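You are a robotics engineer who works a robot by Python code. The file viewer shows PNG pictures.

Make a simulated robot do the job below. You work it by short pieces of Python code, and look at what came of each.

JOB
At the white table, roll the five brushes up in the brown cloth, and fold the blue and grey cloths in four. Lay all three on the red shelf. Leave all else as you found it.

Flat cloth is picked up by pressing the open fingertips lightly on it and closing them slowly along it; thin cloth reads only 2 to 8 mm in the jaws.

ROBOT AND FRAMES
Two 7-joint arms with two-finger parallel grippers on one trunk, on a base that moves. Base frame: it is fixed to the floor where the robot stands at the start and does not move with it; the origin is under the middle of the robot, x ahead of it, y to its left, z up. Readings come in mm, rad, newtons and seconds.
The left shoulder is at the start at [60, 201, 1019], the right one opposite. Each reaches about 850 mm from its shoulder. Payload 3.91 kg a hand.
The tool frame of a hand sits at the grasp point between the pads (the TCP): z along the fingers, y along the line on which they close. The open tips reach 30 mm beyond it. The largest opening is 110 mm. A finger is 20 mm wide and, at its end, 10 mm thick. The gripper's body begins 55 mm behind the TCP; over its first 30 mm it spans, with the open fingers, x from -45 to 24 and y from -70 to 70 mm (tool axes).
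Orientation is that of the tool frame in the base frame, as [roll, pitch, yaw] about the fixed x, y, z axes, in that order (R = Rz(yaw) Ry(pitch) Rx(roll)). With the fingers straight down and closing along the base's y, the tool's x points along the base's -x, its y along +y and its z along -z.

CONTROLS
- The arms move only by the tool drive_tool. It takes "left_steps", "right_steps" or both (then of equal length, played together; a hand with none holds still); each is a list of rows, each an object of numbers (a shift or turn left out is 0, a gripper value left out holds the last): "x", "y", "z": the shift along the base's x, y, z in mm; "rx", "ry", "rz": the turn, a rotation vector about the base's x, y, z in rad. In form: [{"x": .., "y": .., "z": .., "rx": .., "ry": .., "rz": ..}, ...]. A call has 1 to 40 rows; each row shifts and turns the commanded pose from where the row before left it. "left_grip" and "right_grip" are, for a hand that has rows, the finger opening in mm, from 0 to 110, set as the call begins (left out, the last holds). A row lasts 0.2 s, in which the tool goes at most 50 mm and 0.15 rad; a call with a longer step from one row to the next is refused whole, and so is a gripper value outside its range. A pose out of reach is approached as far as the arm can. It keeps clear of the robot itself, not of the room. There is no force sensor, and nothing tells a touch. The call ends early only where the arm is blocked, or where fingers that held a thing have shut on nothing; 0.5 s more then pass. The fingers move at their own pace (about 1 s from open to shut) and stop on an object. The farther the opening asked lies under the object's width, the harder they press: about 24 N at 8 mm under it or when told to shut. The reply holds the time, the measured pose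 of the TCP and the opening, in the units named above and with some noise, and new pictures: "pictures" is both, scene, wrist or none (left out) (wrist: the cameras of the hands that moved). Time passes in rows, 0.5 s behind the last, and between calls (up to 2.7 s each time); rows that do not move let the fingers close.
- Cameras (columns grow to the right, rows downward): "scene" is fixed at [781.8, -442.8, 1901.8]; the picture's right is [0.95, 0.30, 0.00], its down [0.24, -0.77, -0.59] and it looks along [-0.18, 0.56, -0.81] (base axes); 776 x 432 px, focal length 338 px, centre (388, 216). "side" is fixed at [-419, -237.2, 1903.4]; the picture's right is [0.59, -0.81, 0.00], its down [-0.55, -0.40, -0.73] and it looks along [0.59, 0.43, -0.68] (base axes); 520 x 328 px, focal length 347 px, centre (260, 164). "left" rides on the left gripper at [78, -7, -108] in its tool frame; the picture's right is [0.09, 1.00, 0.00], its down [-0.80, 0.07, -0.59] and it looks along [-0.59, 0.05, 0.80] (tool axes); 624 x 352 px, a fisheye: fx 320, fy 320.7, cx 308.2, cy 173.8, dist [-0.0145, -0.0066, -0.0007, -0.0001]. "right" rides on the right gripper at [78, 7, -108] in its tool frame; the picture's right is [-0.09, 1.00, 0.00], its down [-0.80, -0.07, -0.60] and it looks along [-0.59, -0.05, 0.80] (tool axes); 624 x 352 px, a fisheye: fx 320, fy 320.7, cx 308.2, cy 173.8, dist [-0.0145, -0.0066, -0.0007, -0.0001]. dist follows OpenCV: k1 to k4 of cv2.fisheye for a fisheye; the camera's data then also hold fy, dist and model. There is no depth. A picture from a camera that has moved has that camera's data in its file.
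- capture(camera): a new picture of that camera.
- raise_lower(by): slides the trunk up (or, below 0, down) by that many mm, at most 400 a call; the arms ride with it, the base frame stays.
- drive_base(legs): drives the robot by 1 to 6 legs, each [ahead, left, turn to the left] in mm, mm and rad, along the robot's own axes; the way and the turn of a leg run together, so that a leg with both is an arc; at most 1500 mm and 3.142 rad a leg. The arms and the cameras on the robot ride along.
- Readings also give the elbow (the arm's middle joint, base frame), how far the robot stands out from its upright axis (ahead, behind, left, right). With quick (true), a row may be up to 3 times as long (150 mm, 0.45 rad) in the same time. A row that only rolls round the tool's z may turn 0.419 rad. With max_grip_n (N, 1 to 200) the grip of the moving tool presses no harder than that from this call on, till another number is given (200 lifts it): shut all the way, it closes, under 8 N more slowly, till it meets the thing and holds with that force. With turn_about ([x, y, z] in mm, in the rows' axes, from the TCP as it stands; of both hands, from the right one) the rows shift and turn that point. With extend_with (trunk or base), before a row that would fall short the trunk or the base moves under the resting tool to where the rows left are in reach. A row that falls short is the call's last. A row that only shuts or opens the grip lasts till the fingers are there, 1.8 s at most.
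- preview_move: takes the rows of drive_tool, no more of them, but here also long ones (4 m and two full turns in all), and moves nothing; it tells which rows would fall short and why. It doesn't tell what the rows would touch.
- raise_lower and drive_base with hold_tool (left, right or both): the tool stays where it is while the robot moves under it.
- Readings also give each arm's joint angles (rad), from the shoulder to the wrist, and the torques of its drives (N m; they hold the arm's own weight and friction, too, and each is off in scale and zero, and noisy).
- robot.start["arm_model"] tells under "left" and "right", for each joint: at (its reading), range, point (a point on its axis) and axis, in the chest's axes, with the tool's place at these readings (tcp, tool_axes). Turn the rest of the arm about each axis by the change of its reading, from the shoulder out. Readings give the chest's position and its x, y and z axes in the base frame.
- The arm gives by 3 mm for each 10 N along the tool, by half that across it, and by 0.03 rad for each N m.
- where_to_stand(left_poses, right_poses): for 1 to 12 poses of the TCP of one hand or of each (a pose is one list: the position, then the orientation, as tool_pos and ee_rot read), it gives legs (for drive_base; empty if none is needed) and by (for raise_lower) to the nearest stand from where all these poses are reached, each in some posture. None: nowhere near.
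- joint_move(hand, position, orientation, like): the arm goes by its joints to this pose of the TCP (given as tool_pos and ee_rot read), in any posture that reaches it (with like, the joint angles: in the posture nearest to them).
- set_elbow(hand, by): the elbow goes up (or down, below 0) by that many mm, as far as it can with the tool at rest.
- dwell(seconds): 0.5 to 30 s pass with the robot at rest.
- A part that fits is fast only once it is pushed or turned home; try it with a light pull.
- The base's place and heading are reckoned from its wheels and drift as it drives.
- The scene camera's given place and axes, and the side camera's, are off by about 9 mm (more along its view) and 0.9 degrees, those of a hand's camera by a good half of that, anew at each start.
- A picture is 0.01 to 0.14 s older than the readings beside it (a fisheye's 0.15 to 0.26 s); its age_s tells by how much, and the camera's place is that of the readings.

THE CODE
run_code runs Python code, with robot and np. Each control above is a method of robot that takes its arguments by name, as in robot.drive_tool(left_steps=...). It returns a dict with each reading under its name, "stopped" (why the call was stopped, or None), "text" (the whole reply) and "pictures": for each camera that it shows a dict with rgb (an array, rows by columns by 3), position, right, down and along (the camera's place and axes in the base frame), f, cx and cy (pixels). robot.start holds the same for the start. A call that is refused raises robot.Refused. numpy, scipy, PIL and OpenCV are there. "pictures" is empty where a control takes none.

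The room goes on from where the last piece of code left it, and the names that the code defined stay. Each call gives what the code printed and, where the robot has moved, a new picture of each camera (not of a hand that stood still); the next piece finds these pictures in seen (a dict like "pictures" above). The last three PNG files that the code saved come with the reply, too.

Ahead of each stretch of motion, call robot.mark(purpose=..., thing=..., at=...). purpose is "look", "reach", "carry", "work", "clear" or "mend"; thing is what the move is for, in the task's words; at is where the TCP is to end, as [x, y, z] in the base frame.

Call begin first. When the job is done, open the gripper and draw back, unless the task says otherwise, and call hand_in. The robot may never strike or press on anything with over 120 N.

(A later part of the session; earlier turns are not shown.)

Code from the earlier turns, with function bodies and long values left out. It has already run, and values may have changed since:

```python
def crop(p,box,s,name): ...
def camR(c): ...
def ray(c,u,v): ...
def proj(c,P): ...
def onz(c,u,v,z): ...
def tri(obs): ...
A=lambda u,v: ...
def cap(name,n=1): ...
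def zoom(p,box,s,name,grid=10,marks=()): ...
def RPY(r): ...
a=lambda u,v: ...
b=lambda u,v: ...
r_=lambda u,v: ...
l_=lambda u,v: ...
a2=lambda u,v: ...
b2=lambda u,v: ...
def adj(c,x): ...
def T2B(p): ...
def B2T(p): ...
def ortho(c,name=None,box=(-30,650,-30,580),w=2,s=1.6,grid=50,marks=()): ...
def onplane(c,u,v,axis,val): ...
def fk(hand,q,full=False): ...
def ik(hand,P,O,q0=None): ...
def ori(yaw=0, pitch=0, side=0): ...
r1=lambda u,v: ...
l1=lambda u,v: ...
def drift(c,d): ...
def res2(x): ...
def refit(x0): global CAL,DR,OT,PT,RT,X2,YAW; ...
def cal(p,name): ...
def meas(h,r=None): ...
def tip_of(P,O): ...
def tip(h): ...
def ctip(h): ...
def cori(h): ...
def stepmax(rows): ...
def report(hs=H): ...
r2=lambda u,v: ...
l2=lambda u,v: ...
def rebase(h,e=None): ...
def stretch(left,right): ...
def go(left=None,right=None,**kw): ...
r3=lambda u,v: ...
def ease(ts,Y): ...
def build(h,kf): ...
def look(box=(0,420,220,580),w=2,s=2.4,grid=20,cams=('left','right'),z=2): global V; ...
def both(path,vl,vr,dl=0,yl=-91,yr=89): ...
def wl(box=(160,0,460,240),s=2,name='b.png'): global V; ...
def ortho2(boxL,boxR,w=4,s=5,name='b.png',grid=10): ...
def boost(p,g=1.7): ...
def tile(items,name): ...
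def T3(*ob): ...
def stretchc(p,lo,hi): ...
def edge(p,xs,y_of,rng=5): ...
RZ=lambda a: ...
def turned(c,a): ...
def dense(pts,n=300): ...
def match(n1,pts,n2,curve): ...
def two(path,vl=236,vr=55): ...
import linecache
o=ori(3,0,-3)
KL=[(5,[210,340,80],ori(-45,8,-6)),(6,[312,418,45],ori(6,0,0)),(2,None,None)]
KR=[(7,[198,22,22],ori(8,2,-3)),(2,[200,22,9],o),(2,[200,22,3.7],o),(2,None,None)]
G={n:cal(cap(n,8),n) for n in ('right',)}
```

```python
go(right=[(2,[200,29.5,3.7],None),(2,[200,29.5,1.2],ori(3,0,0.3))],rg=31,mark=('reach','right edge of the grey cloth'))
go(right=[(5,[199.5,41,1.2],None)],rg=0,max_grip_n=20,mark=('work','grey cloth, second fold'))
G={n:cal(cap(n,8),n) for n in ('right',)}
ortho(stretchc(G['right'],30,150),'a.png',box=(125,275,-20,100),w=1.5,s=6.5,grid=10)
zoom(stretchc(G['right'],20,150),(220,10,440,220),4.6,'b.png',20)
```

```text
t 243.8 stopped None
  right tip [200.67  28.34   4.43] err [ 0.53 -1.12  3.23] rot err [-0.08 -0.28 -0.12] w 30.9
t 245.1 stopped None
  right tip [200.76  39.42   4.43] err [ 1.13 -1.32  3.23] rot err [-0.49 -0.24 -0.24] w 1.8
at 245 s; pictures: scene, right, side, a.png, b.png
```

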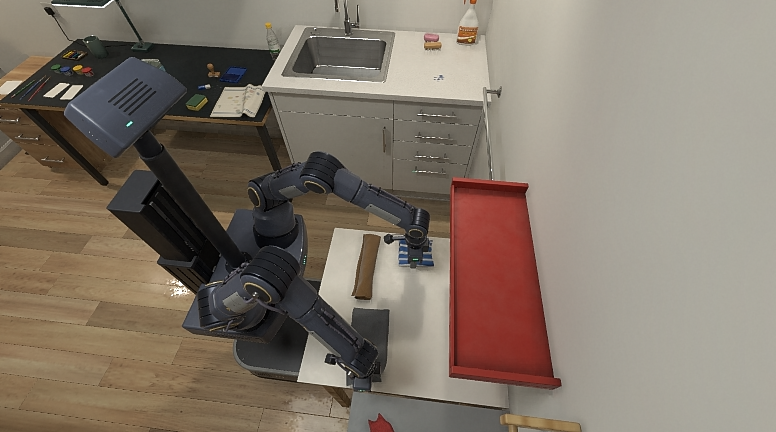

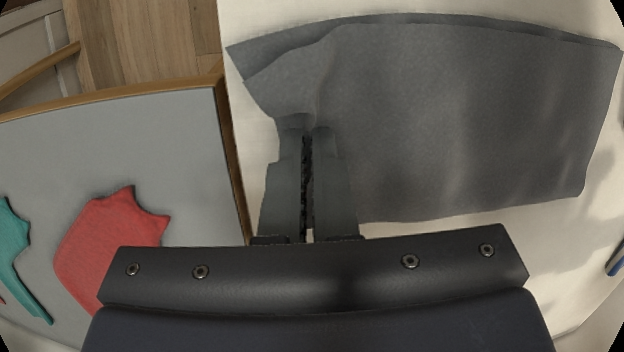

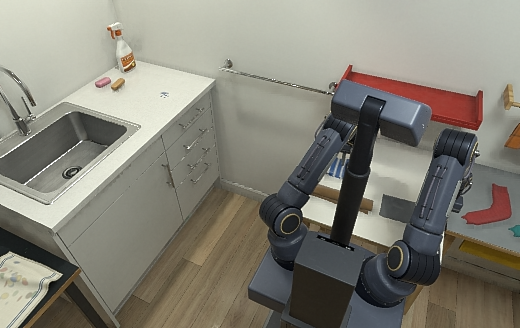

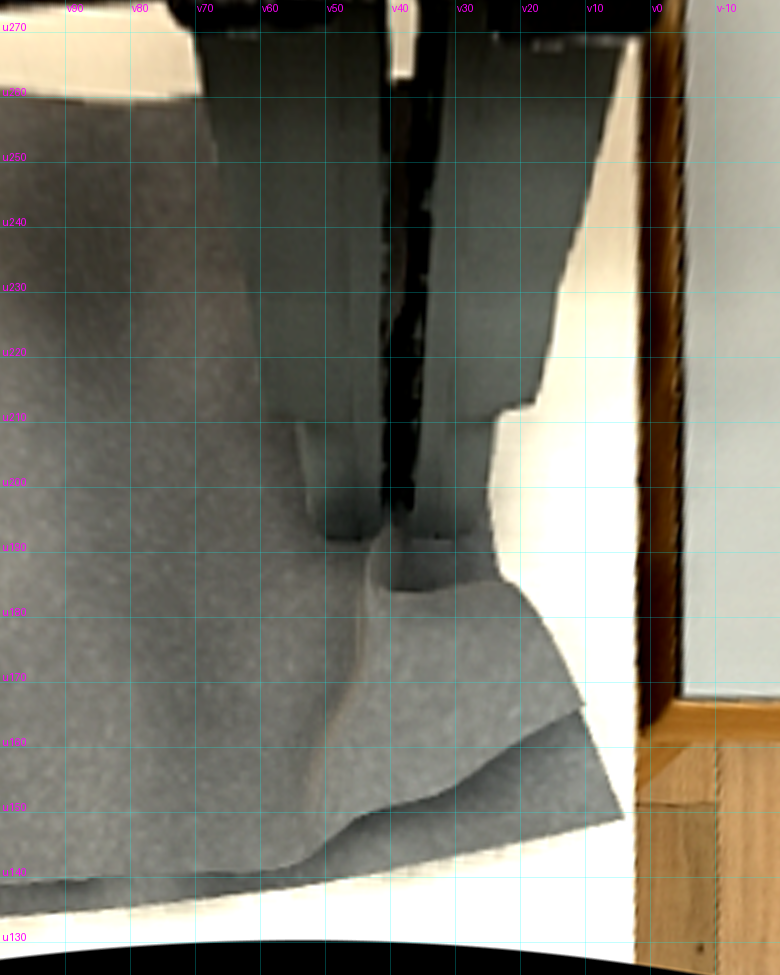

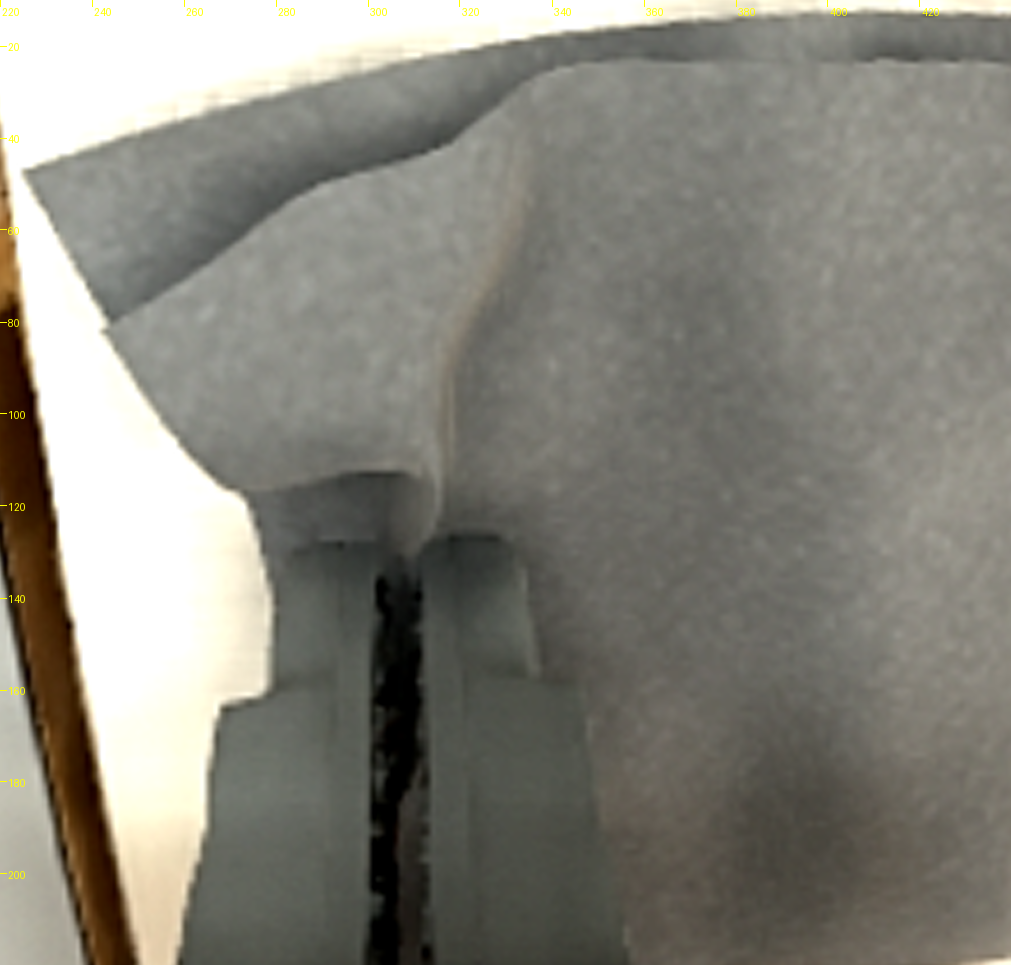

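```python
go(right=[(3,[199,50,28],ori(3,2,-3)),(2,[198.5,64,46],ori(3,3,-6))],mark=('work','grey cloth, second fold'))
G={n:cal(cap(n,6),n) for n in ('right','left','scene','side')}
zoom(stretchc(G['right'],20,170),(160,0,560,230),2.7,'b.png',20)
zoom(boost(G['scene'],1.8),(330,300,410,410),8,'a.png',10)
zoom(boost(G['left'],1.5),(0,0,140,140),7,'c.png',10)
```

```text
t 246.5 stopped None
  right tip [198.48  64.    45.93] err [ 0.02  0.04 -0.07] rot err [-0.07  0.08 -0.08] w 1.6
at 246 s; pictures: scene, right, side, b.png, a.png, c.png
```

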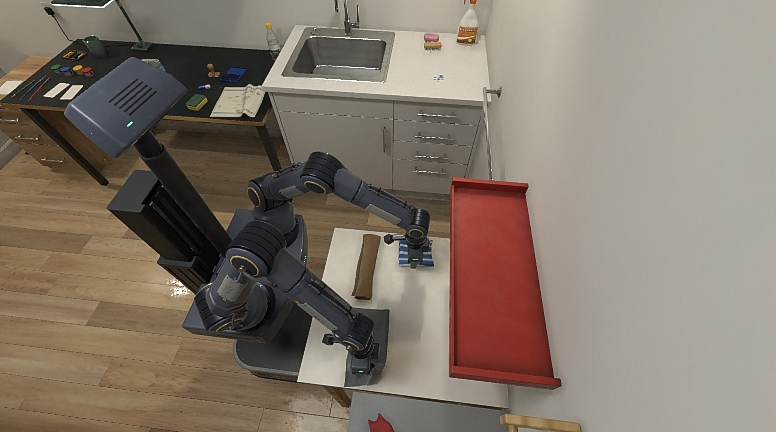

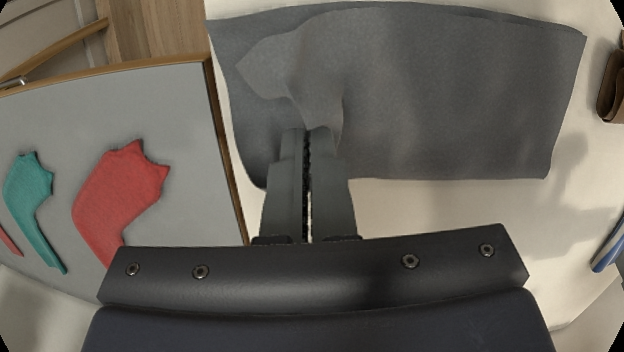

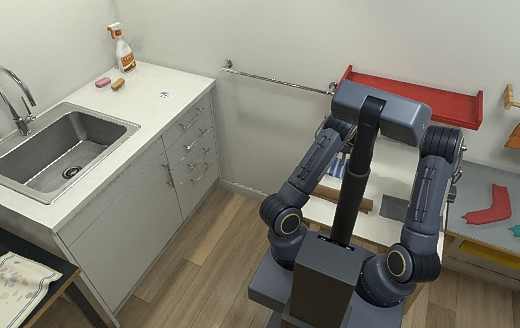

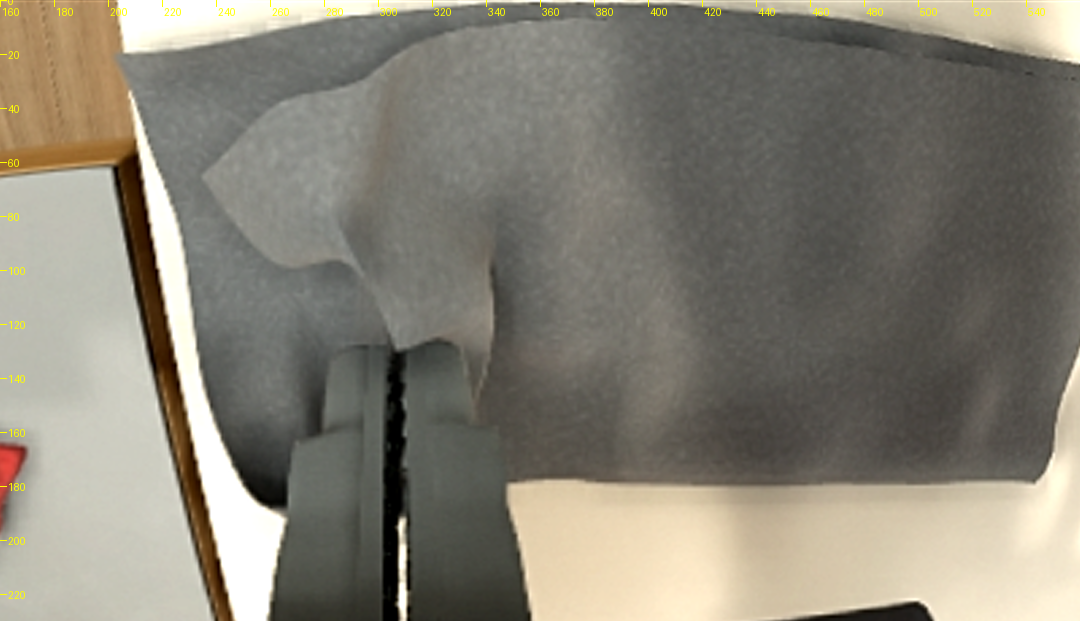

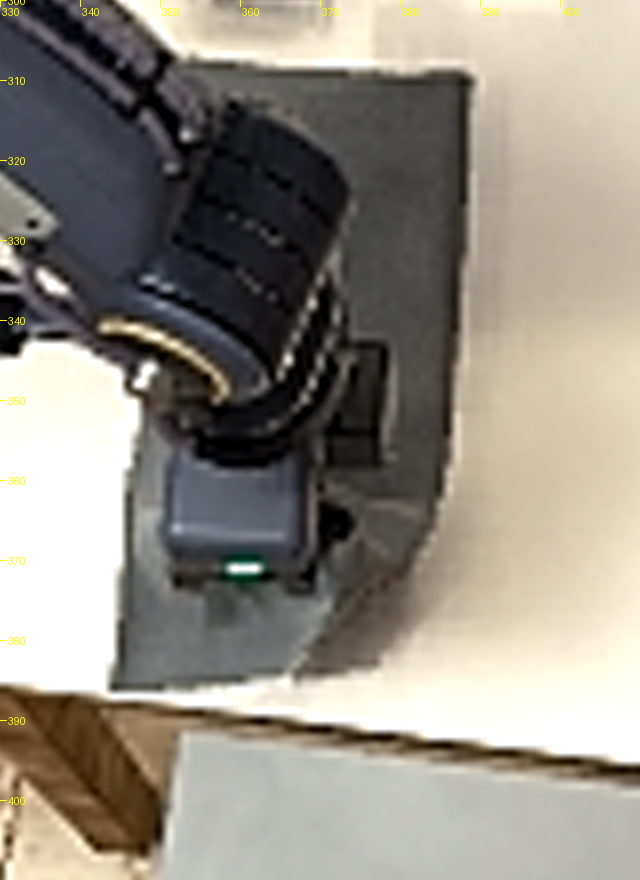

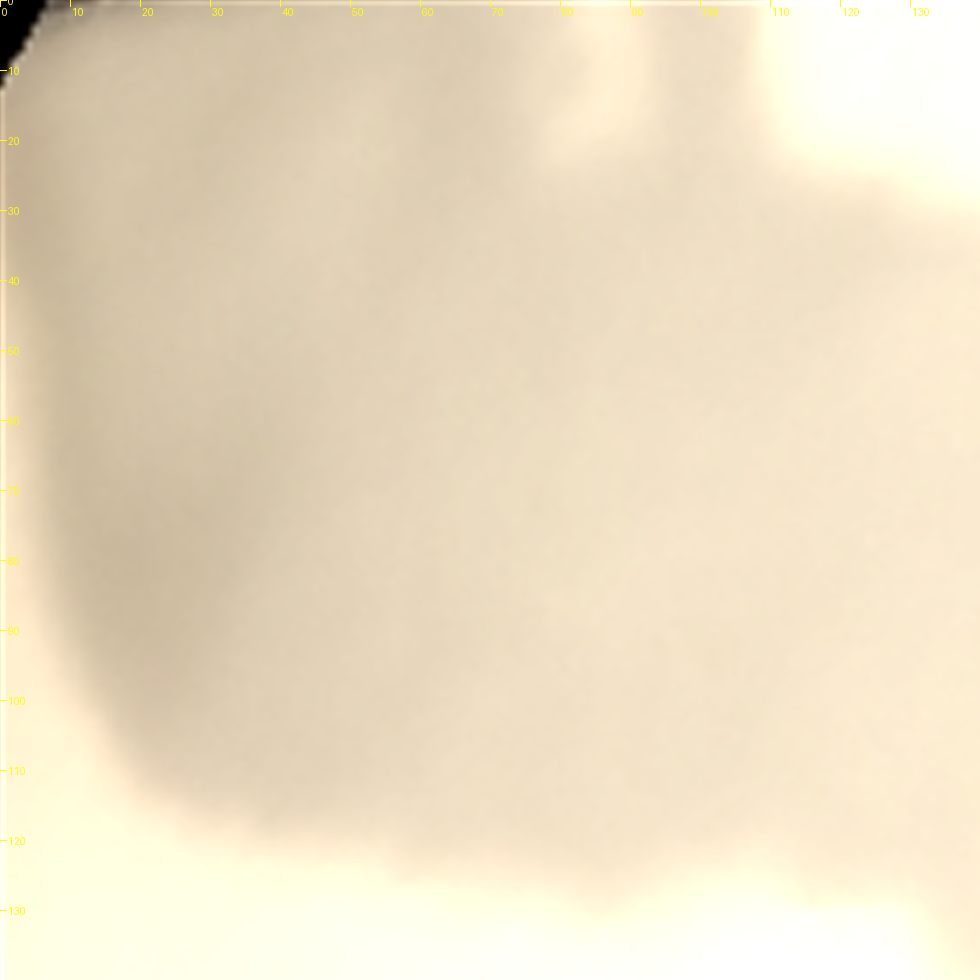

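```python
ortho(stretchc(G['right'],30,170),'a.png',box=(115,285,-20,270),w=1.0,s=4.2,grid=10)
```

```text
at 246 s; pictures: a.png
```

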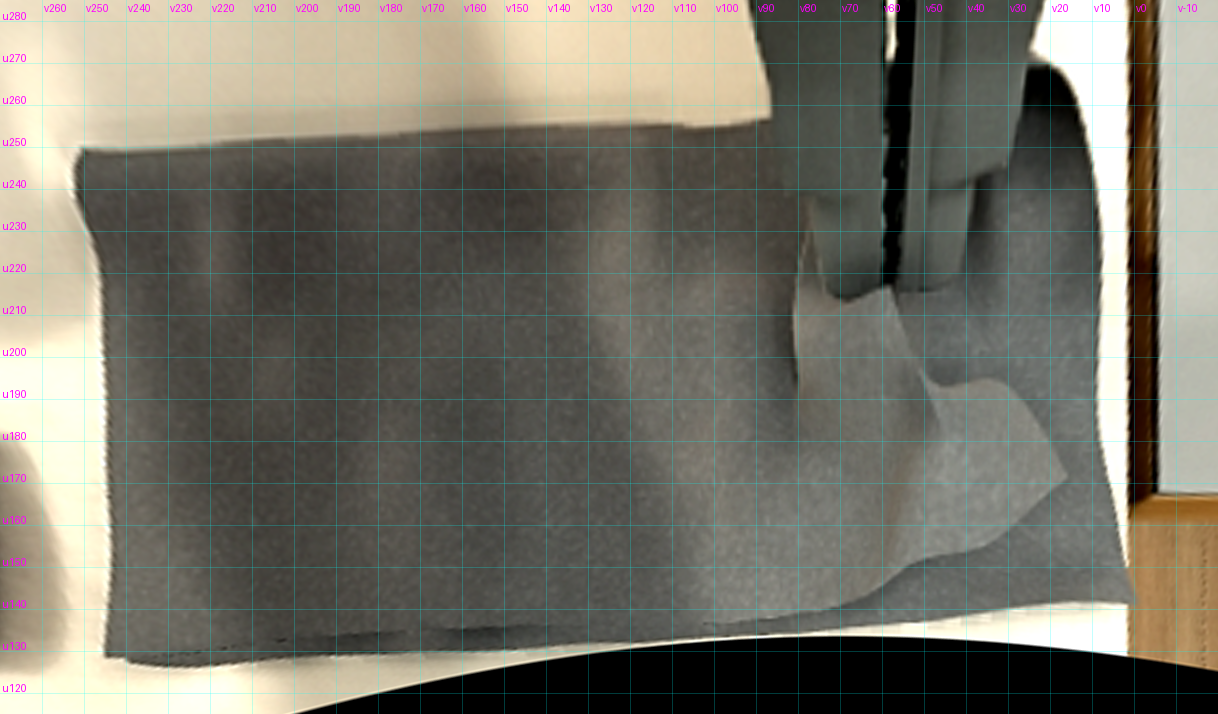

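```python
go(right=[(3,[200,57,12],ori(3,0,-3)),(2,[200,57,3.9],None)],mark=('mend','grey cloth, only one layer was caught'),quiet=True)
go(right=[(3,[200,37.5,3.9],None)],rg=40,max_grip_n=200)
G={n:cal(cap(n,8),n) for n in ('right',)}
ortho(stretchc(G['right'],30,150),'a.png',box=(125,275,-20,130),w=1.5,s=6.2,grid=10)
zoom(stretchc(G['right'],20,150),(200,10,460,220),4.2,'b.png',20)
```

```text
t 248.7 stopped None
  right tip [200.47  38.71   5.76] err [0.45 1.1  1.87] rot err [ 0.21 -0.03  0.17] w 40.0
at 249 s; pictures: scene, right, side, a.png, b.png
```

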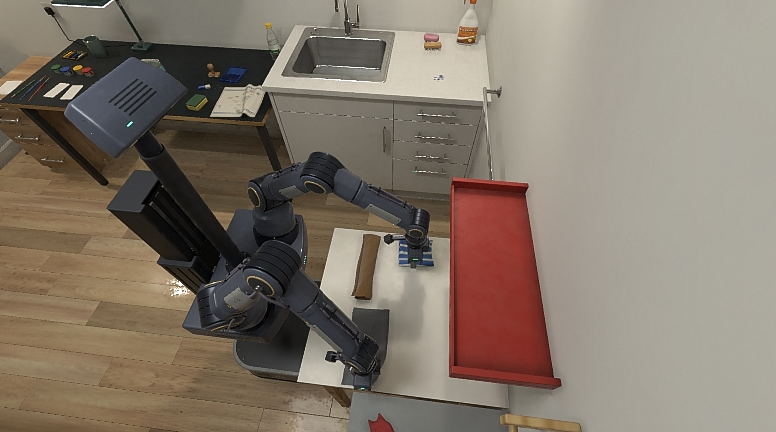

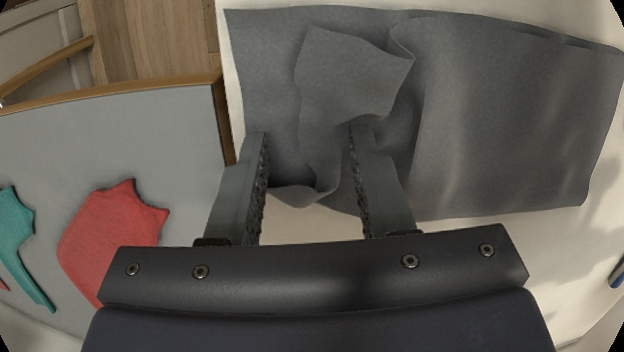

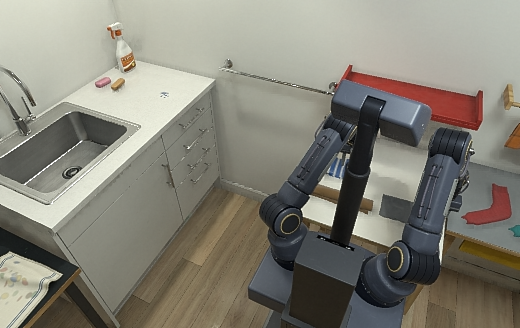

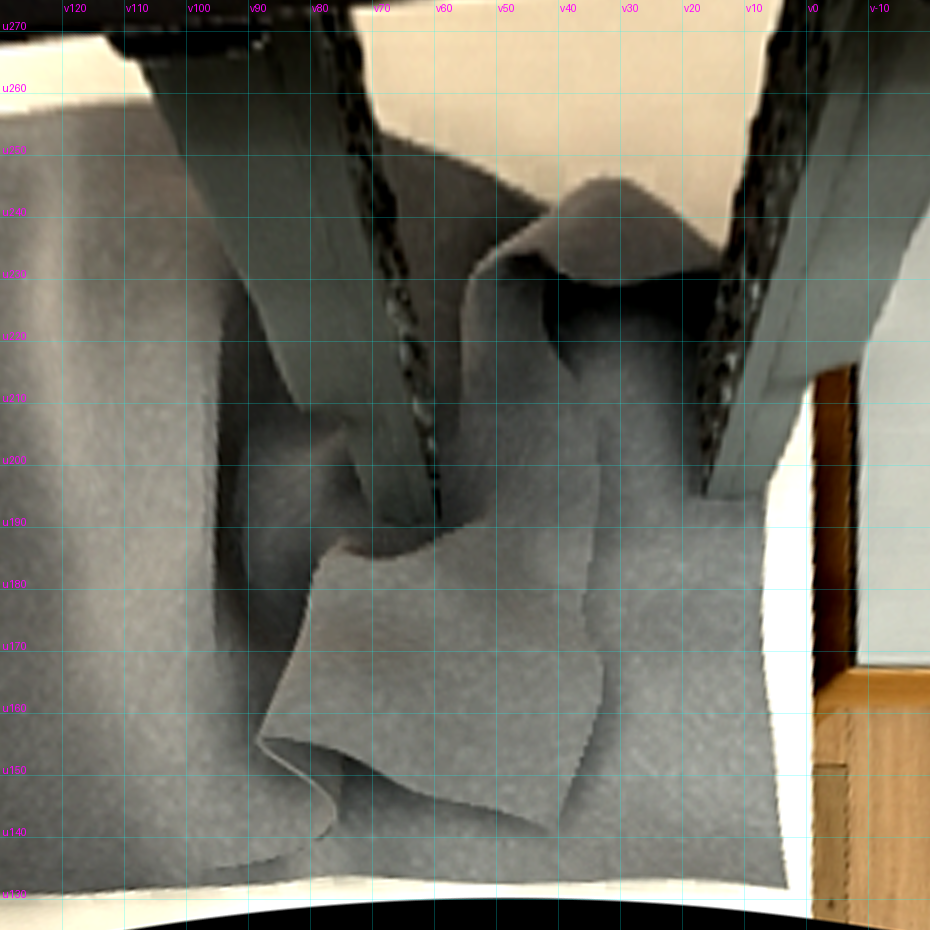

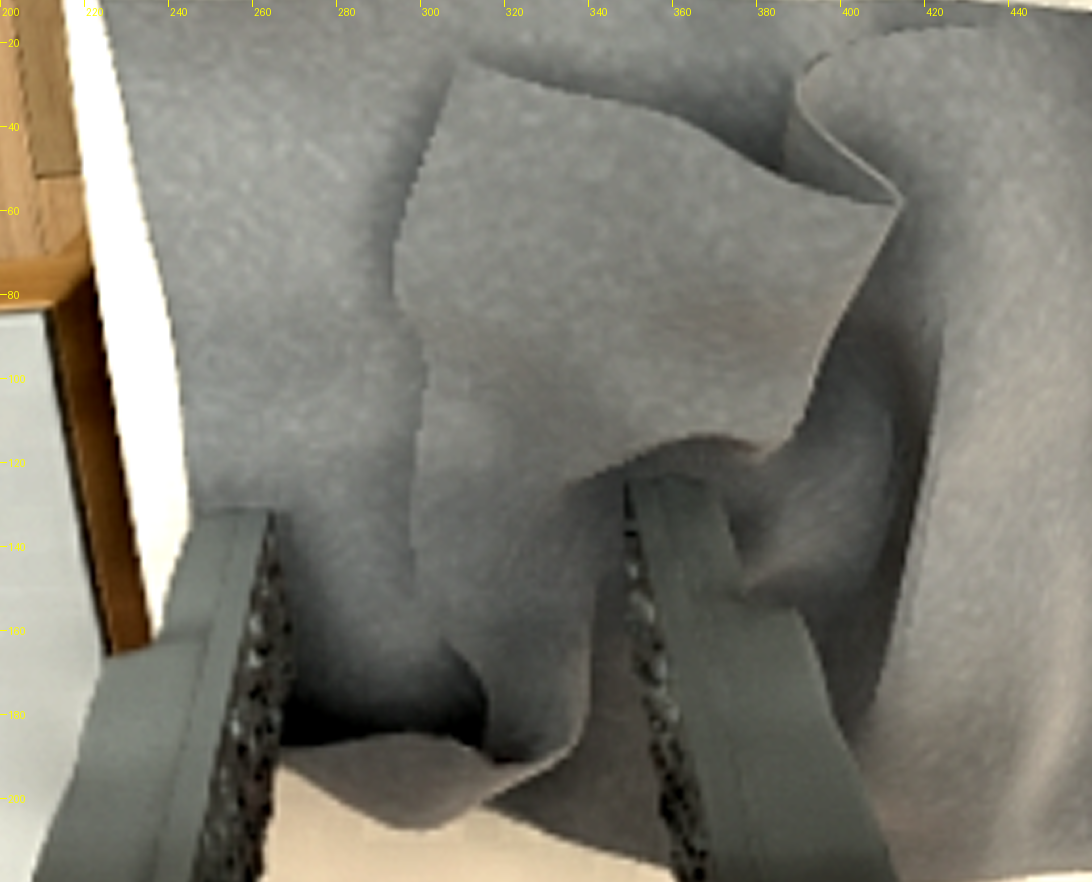

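```python
oL=ori(3,0,-8)
KL=[(5,[215,255,42],ori(4,0,-7)),(2,[192,217,16],oL),(2,[190,215,3.0],oL)]
r=go(left=KL,preview=True)
go(left=KL,lg=10,mark=('mend','grey cloth, hold its left end'))
go(left=[(5,[190,223,3.0],None)],right=[(5,[200.5,25,4.0],None)],rg=32,mark=('mend','grey cloth, smooth the top layer'))
G={n:cal(cap(n,8),n) for n in ('right','left')}
ortho(stretchc(G['right'],30,150),'a.png',box=(115,285,-20,200),w=1.5,s=5,grid=10)
zoom(stretchc(G['right'],20,150),(200,0,520,230),3.4,'b.png',20)
```

```text
{'left': (np.float64(48.8), np.float64(0.034))} 9
every row is in reach
t 250.9 stopped None
  left tip [189.99 214.42   6.1 ] err [-0.07 -0.73  3.12] rot err [ 0.28 -0.12  0.08] w 9.6
t 252.3 stopped None
  left tip [189.53 219.78   6.12] err [-0.61 -3.22  3.12] rot err [ 0.   -0.25  0.08] w 8.5
  right tip [201.18  26.05   5.56] err [0.59 0.93 1.57] rot err [ 0.22 -0.15  0.23] w 32.5
at 252 s; pictures: scene, right, left, side, a.png, b.png
```

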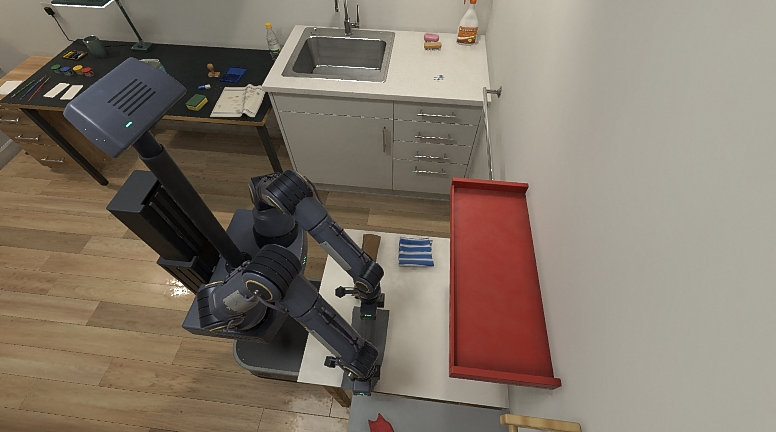

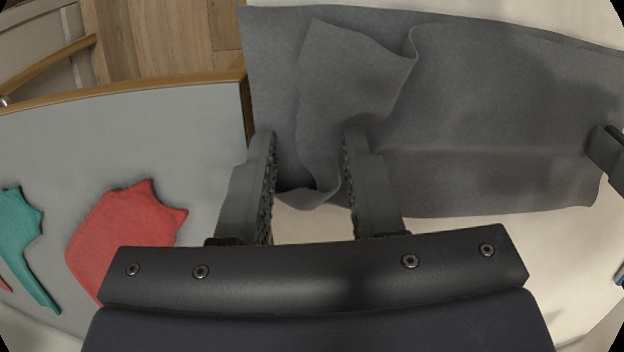

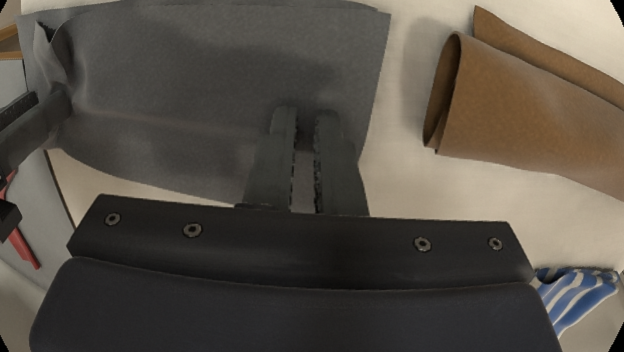

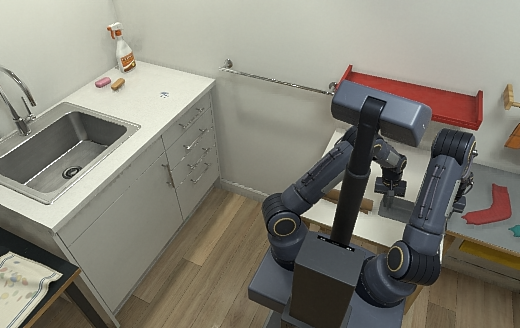

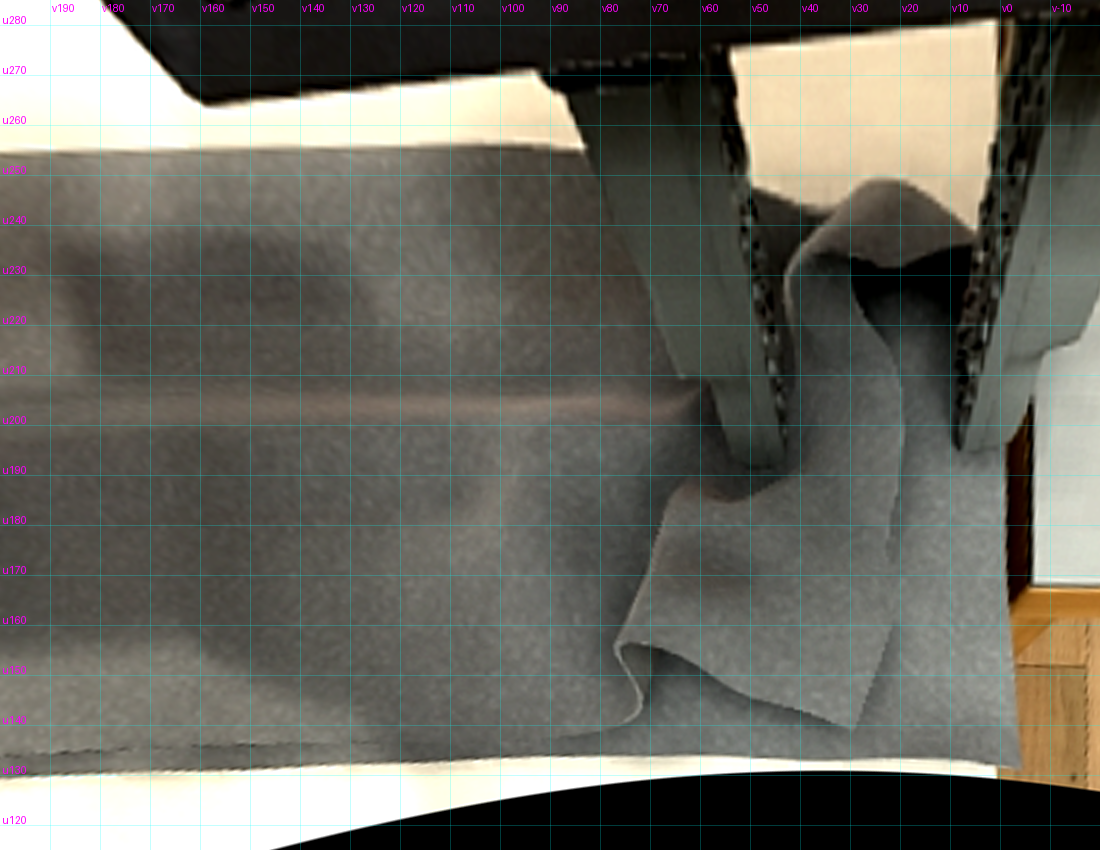

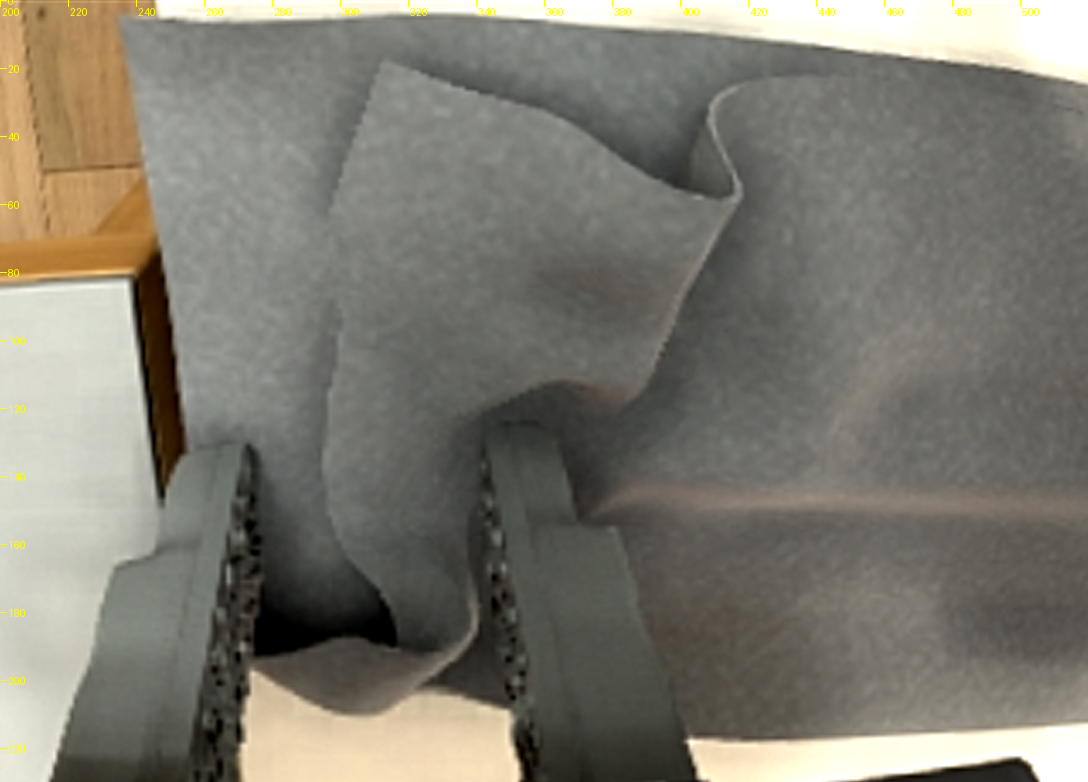

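```python
go(right=[(5,[201,16,4.6],ori(3,0,-4.5))],rg=26,mark=('mend','grey cloth, smooth the top layer'))
G={n:cal(cap(n,8),n) for n in ('right','left')}
ortho(stretchc(G['right'],30,150),'a.png',box=(115,285,-20,200),w=1.5,s=5,grid=10)
zoom(stretchc(G['right'],20,150),(200,0,520,230),3.4,'b.png',20)
```

```text
t 253.7 stopped None
  right tip [201.38  17.19   5.81] err [0.32 1.05 1.22] rot err [ 0.28 -0.11  0.06] w 26.1
at 254 s; pictures: scene, right, side, a.png, b.png
```

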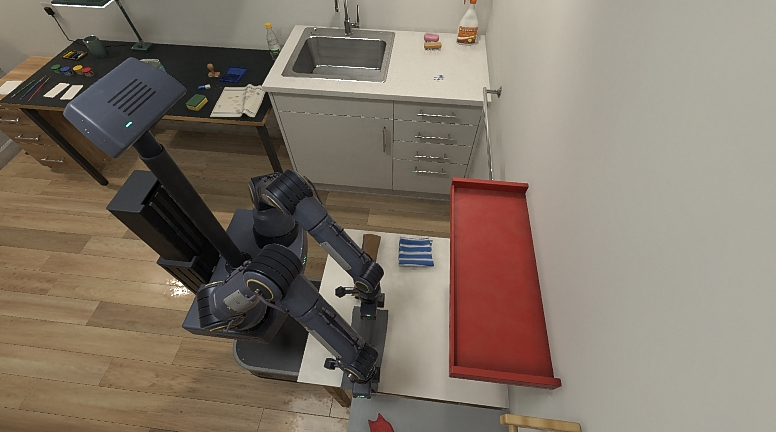

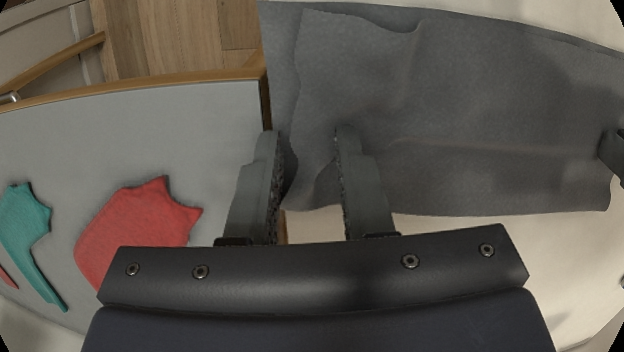

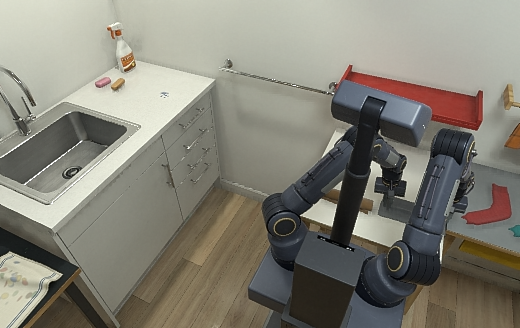

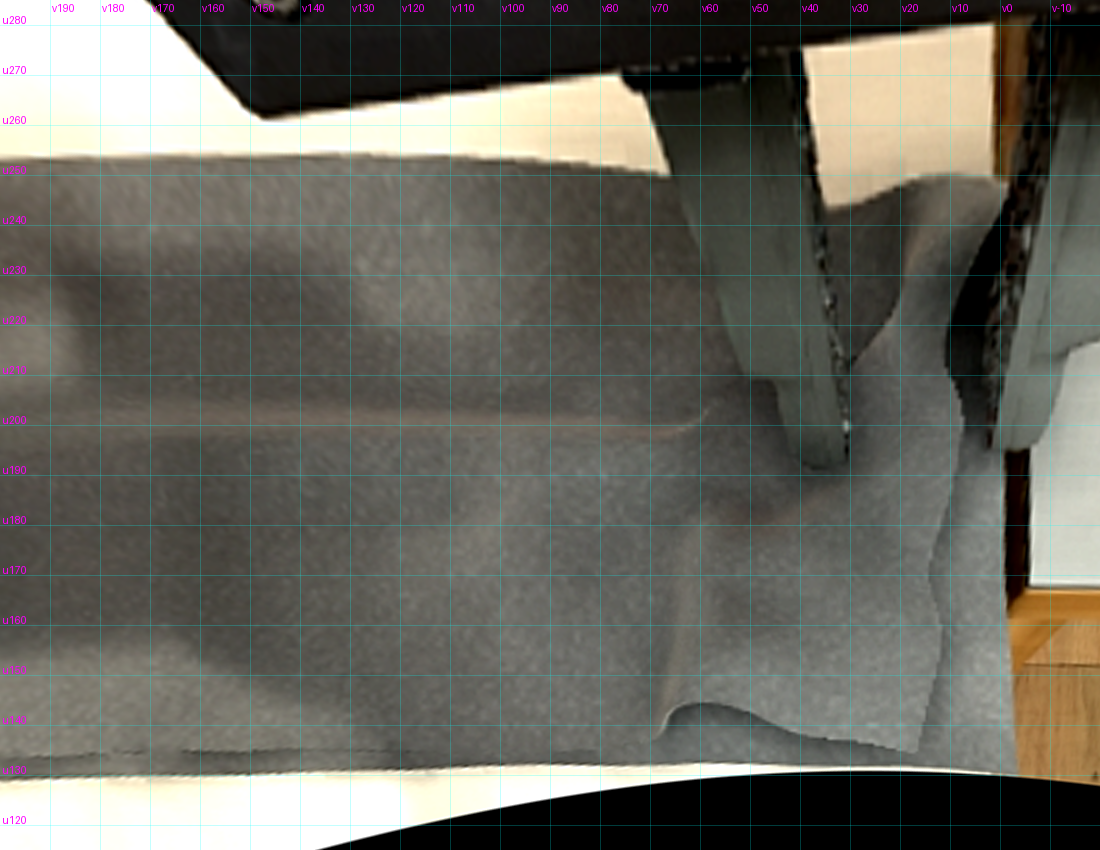

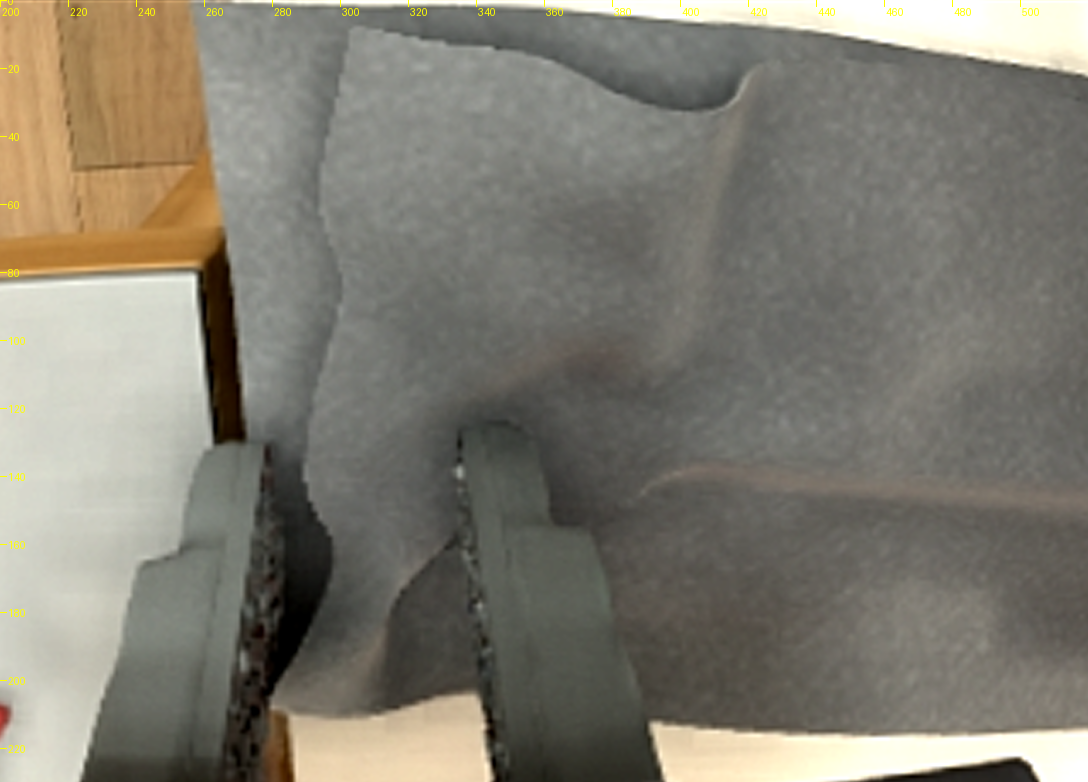

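```python
go(left=[(2,None,None),(3,[190,229,3.0],None)],right=[(2,[200,17,11],None),(3,[190,34,9],ori(3,0,0.5))],mark=('reach','right edge of the grey cloth'),quiet=True)
go(right=[(2,[190,34,8],None)],rg=42)
G={n:cal(cap(n,8),n) for n in ('right','left')}
ortho(stretchc(G['right'],30,150),'a.png',box=(115,285,-20,130),w=1.5,s=6,grid=10)
zoom(stretchc(G['right'],20,150),(200,0,520,230),3.4,'b.png',20)
```

```text
t 256.0 stopped None
  right tip [189.78  33.53   8.33] err [-0.21 -0.52  0.33] rot err [ 0.11  0.03 -0.06] w 41.5
at 256 s; pictures: scene, right, left, side, a.png, b.png
```

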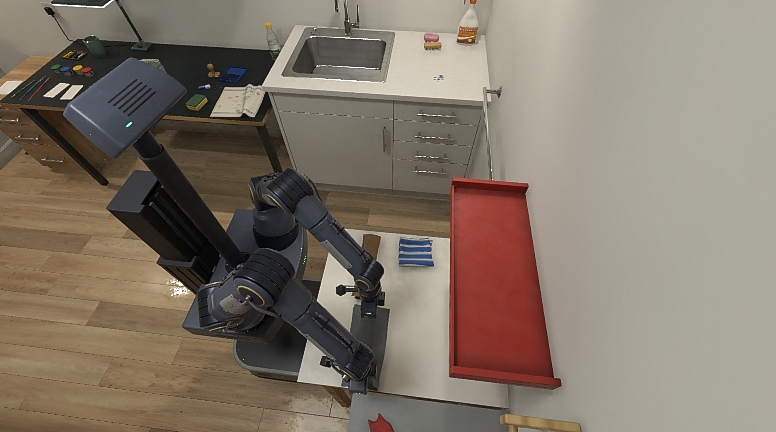

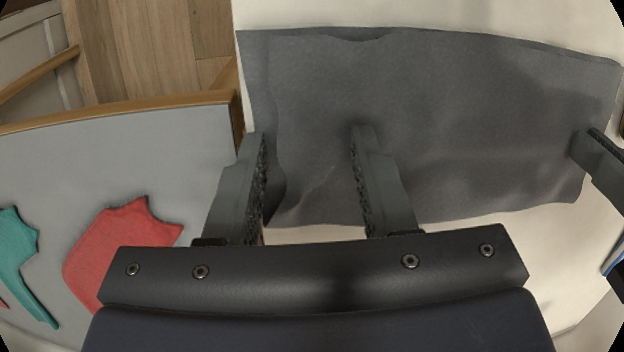

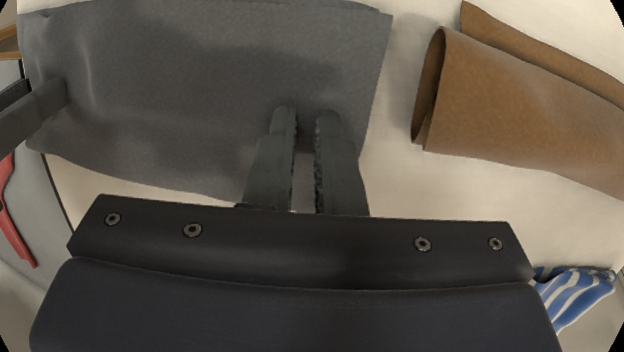

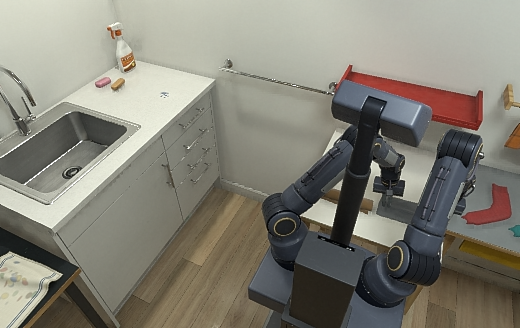

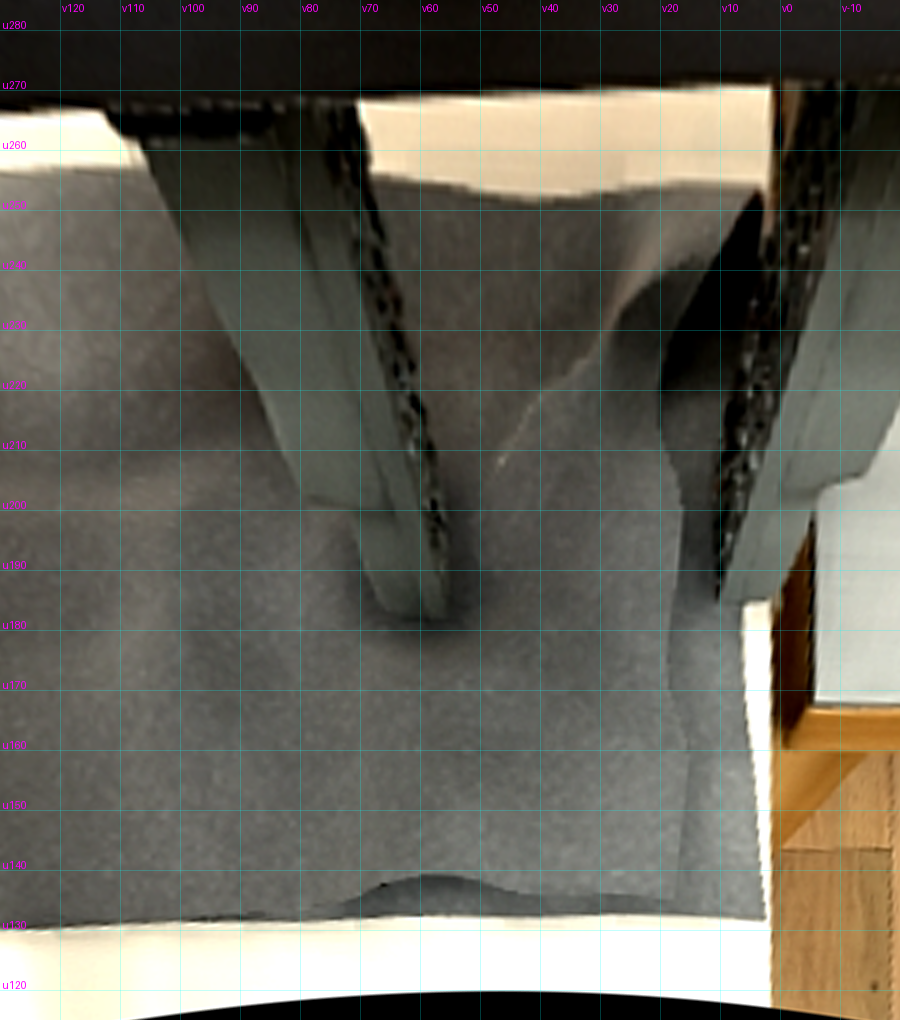

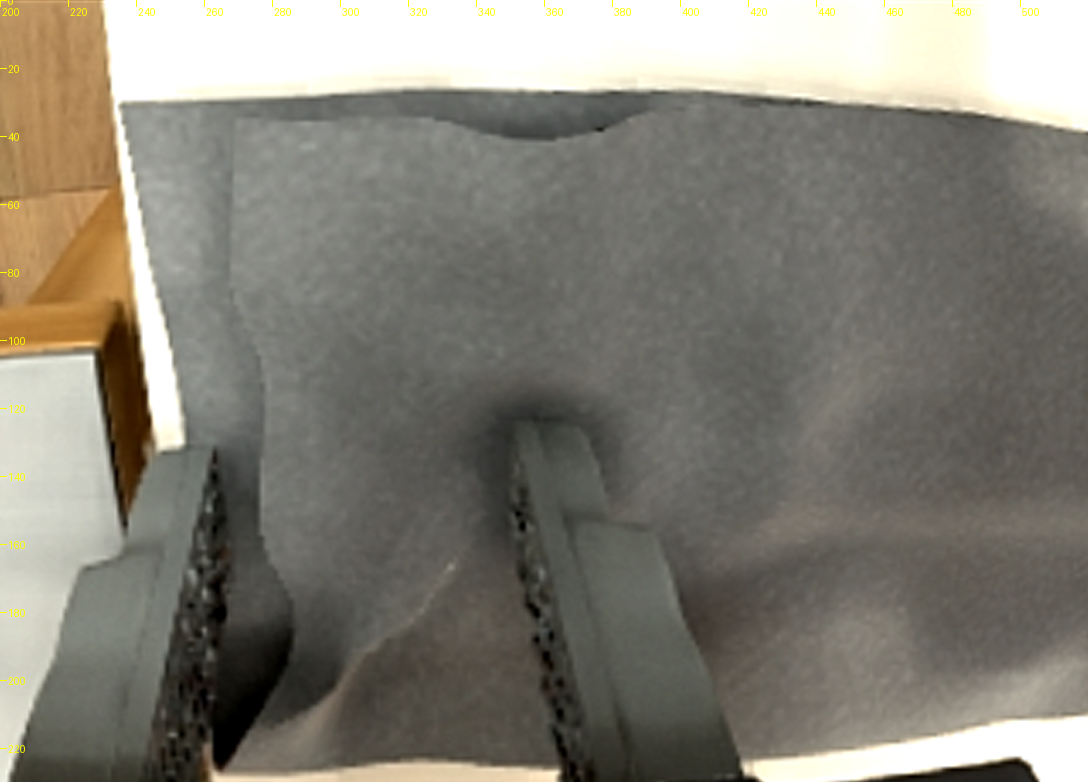

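```python
go(right=[(2,[193,36.5,1.0],ori(3,0,0.7))],mark=('reach','right edge of the grey cloth'))
go(right=[(5,[192,56,1.0],None)],rg=0,max_grip_n=20,mark=('work','grey cloth, second fold'))
G={n:cal(cap(n,8),n) for n in ('right','left')}
zoom(stretchc(G['left'],20,170),(0,0,200,180),5,'a.png',20)
zoom(stretchc(G['right'],20,150),(200,0,520,230),3.4,'b.png',20)
```

```text
t 256.9 stopped None
  right tip [192.37  34.92   4.03] err [-0.56 -1.41  3.03] rot err [-0.33  0.13 -0.18] w 41.5
t 258.4 stopped None
  right tip [192.75  54.43   4.03] err [ 0.71 -1.59  3.03] rot err [ 0.03 -0.08 -0.23] w 2.5
at 258 s; pictures: scene, right, side, a.png, b.png
```

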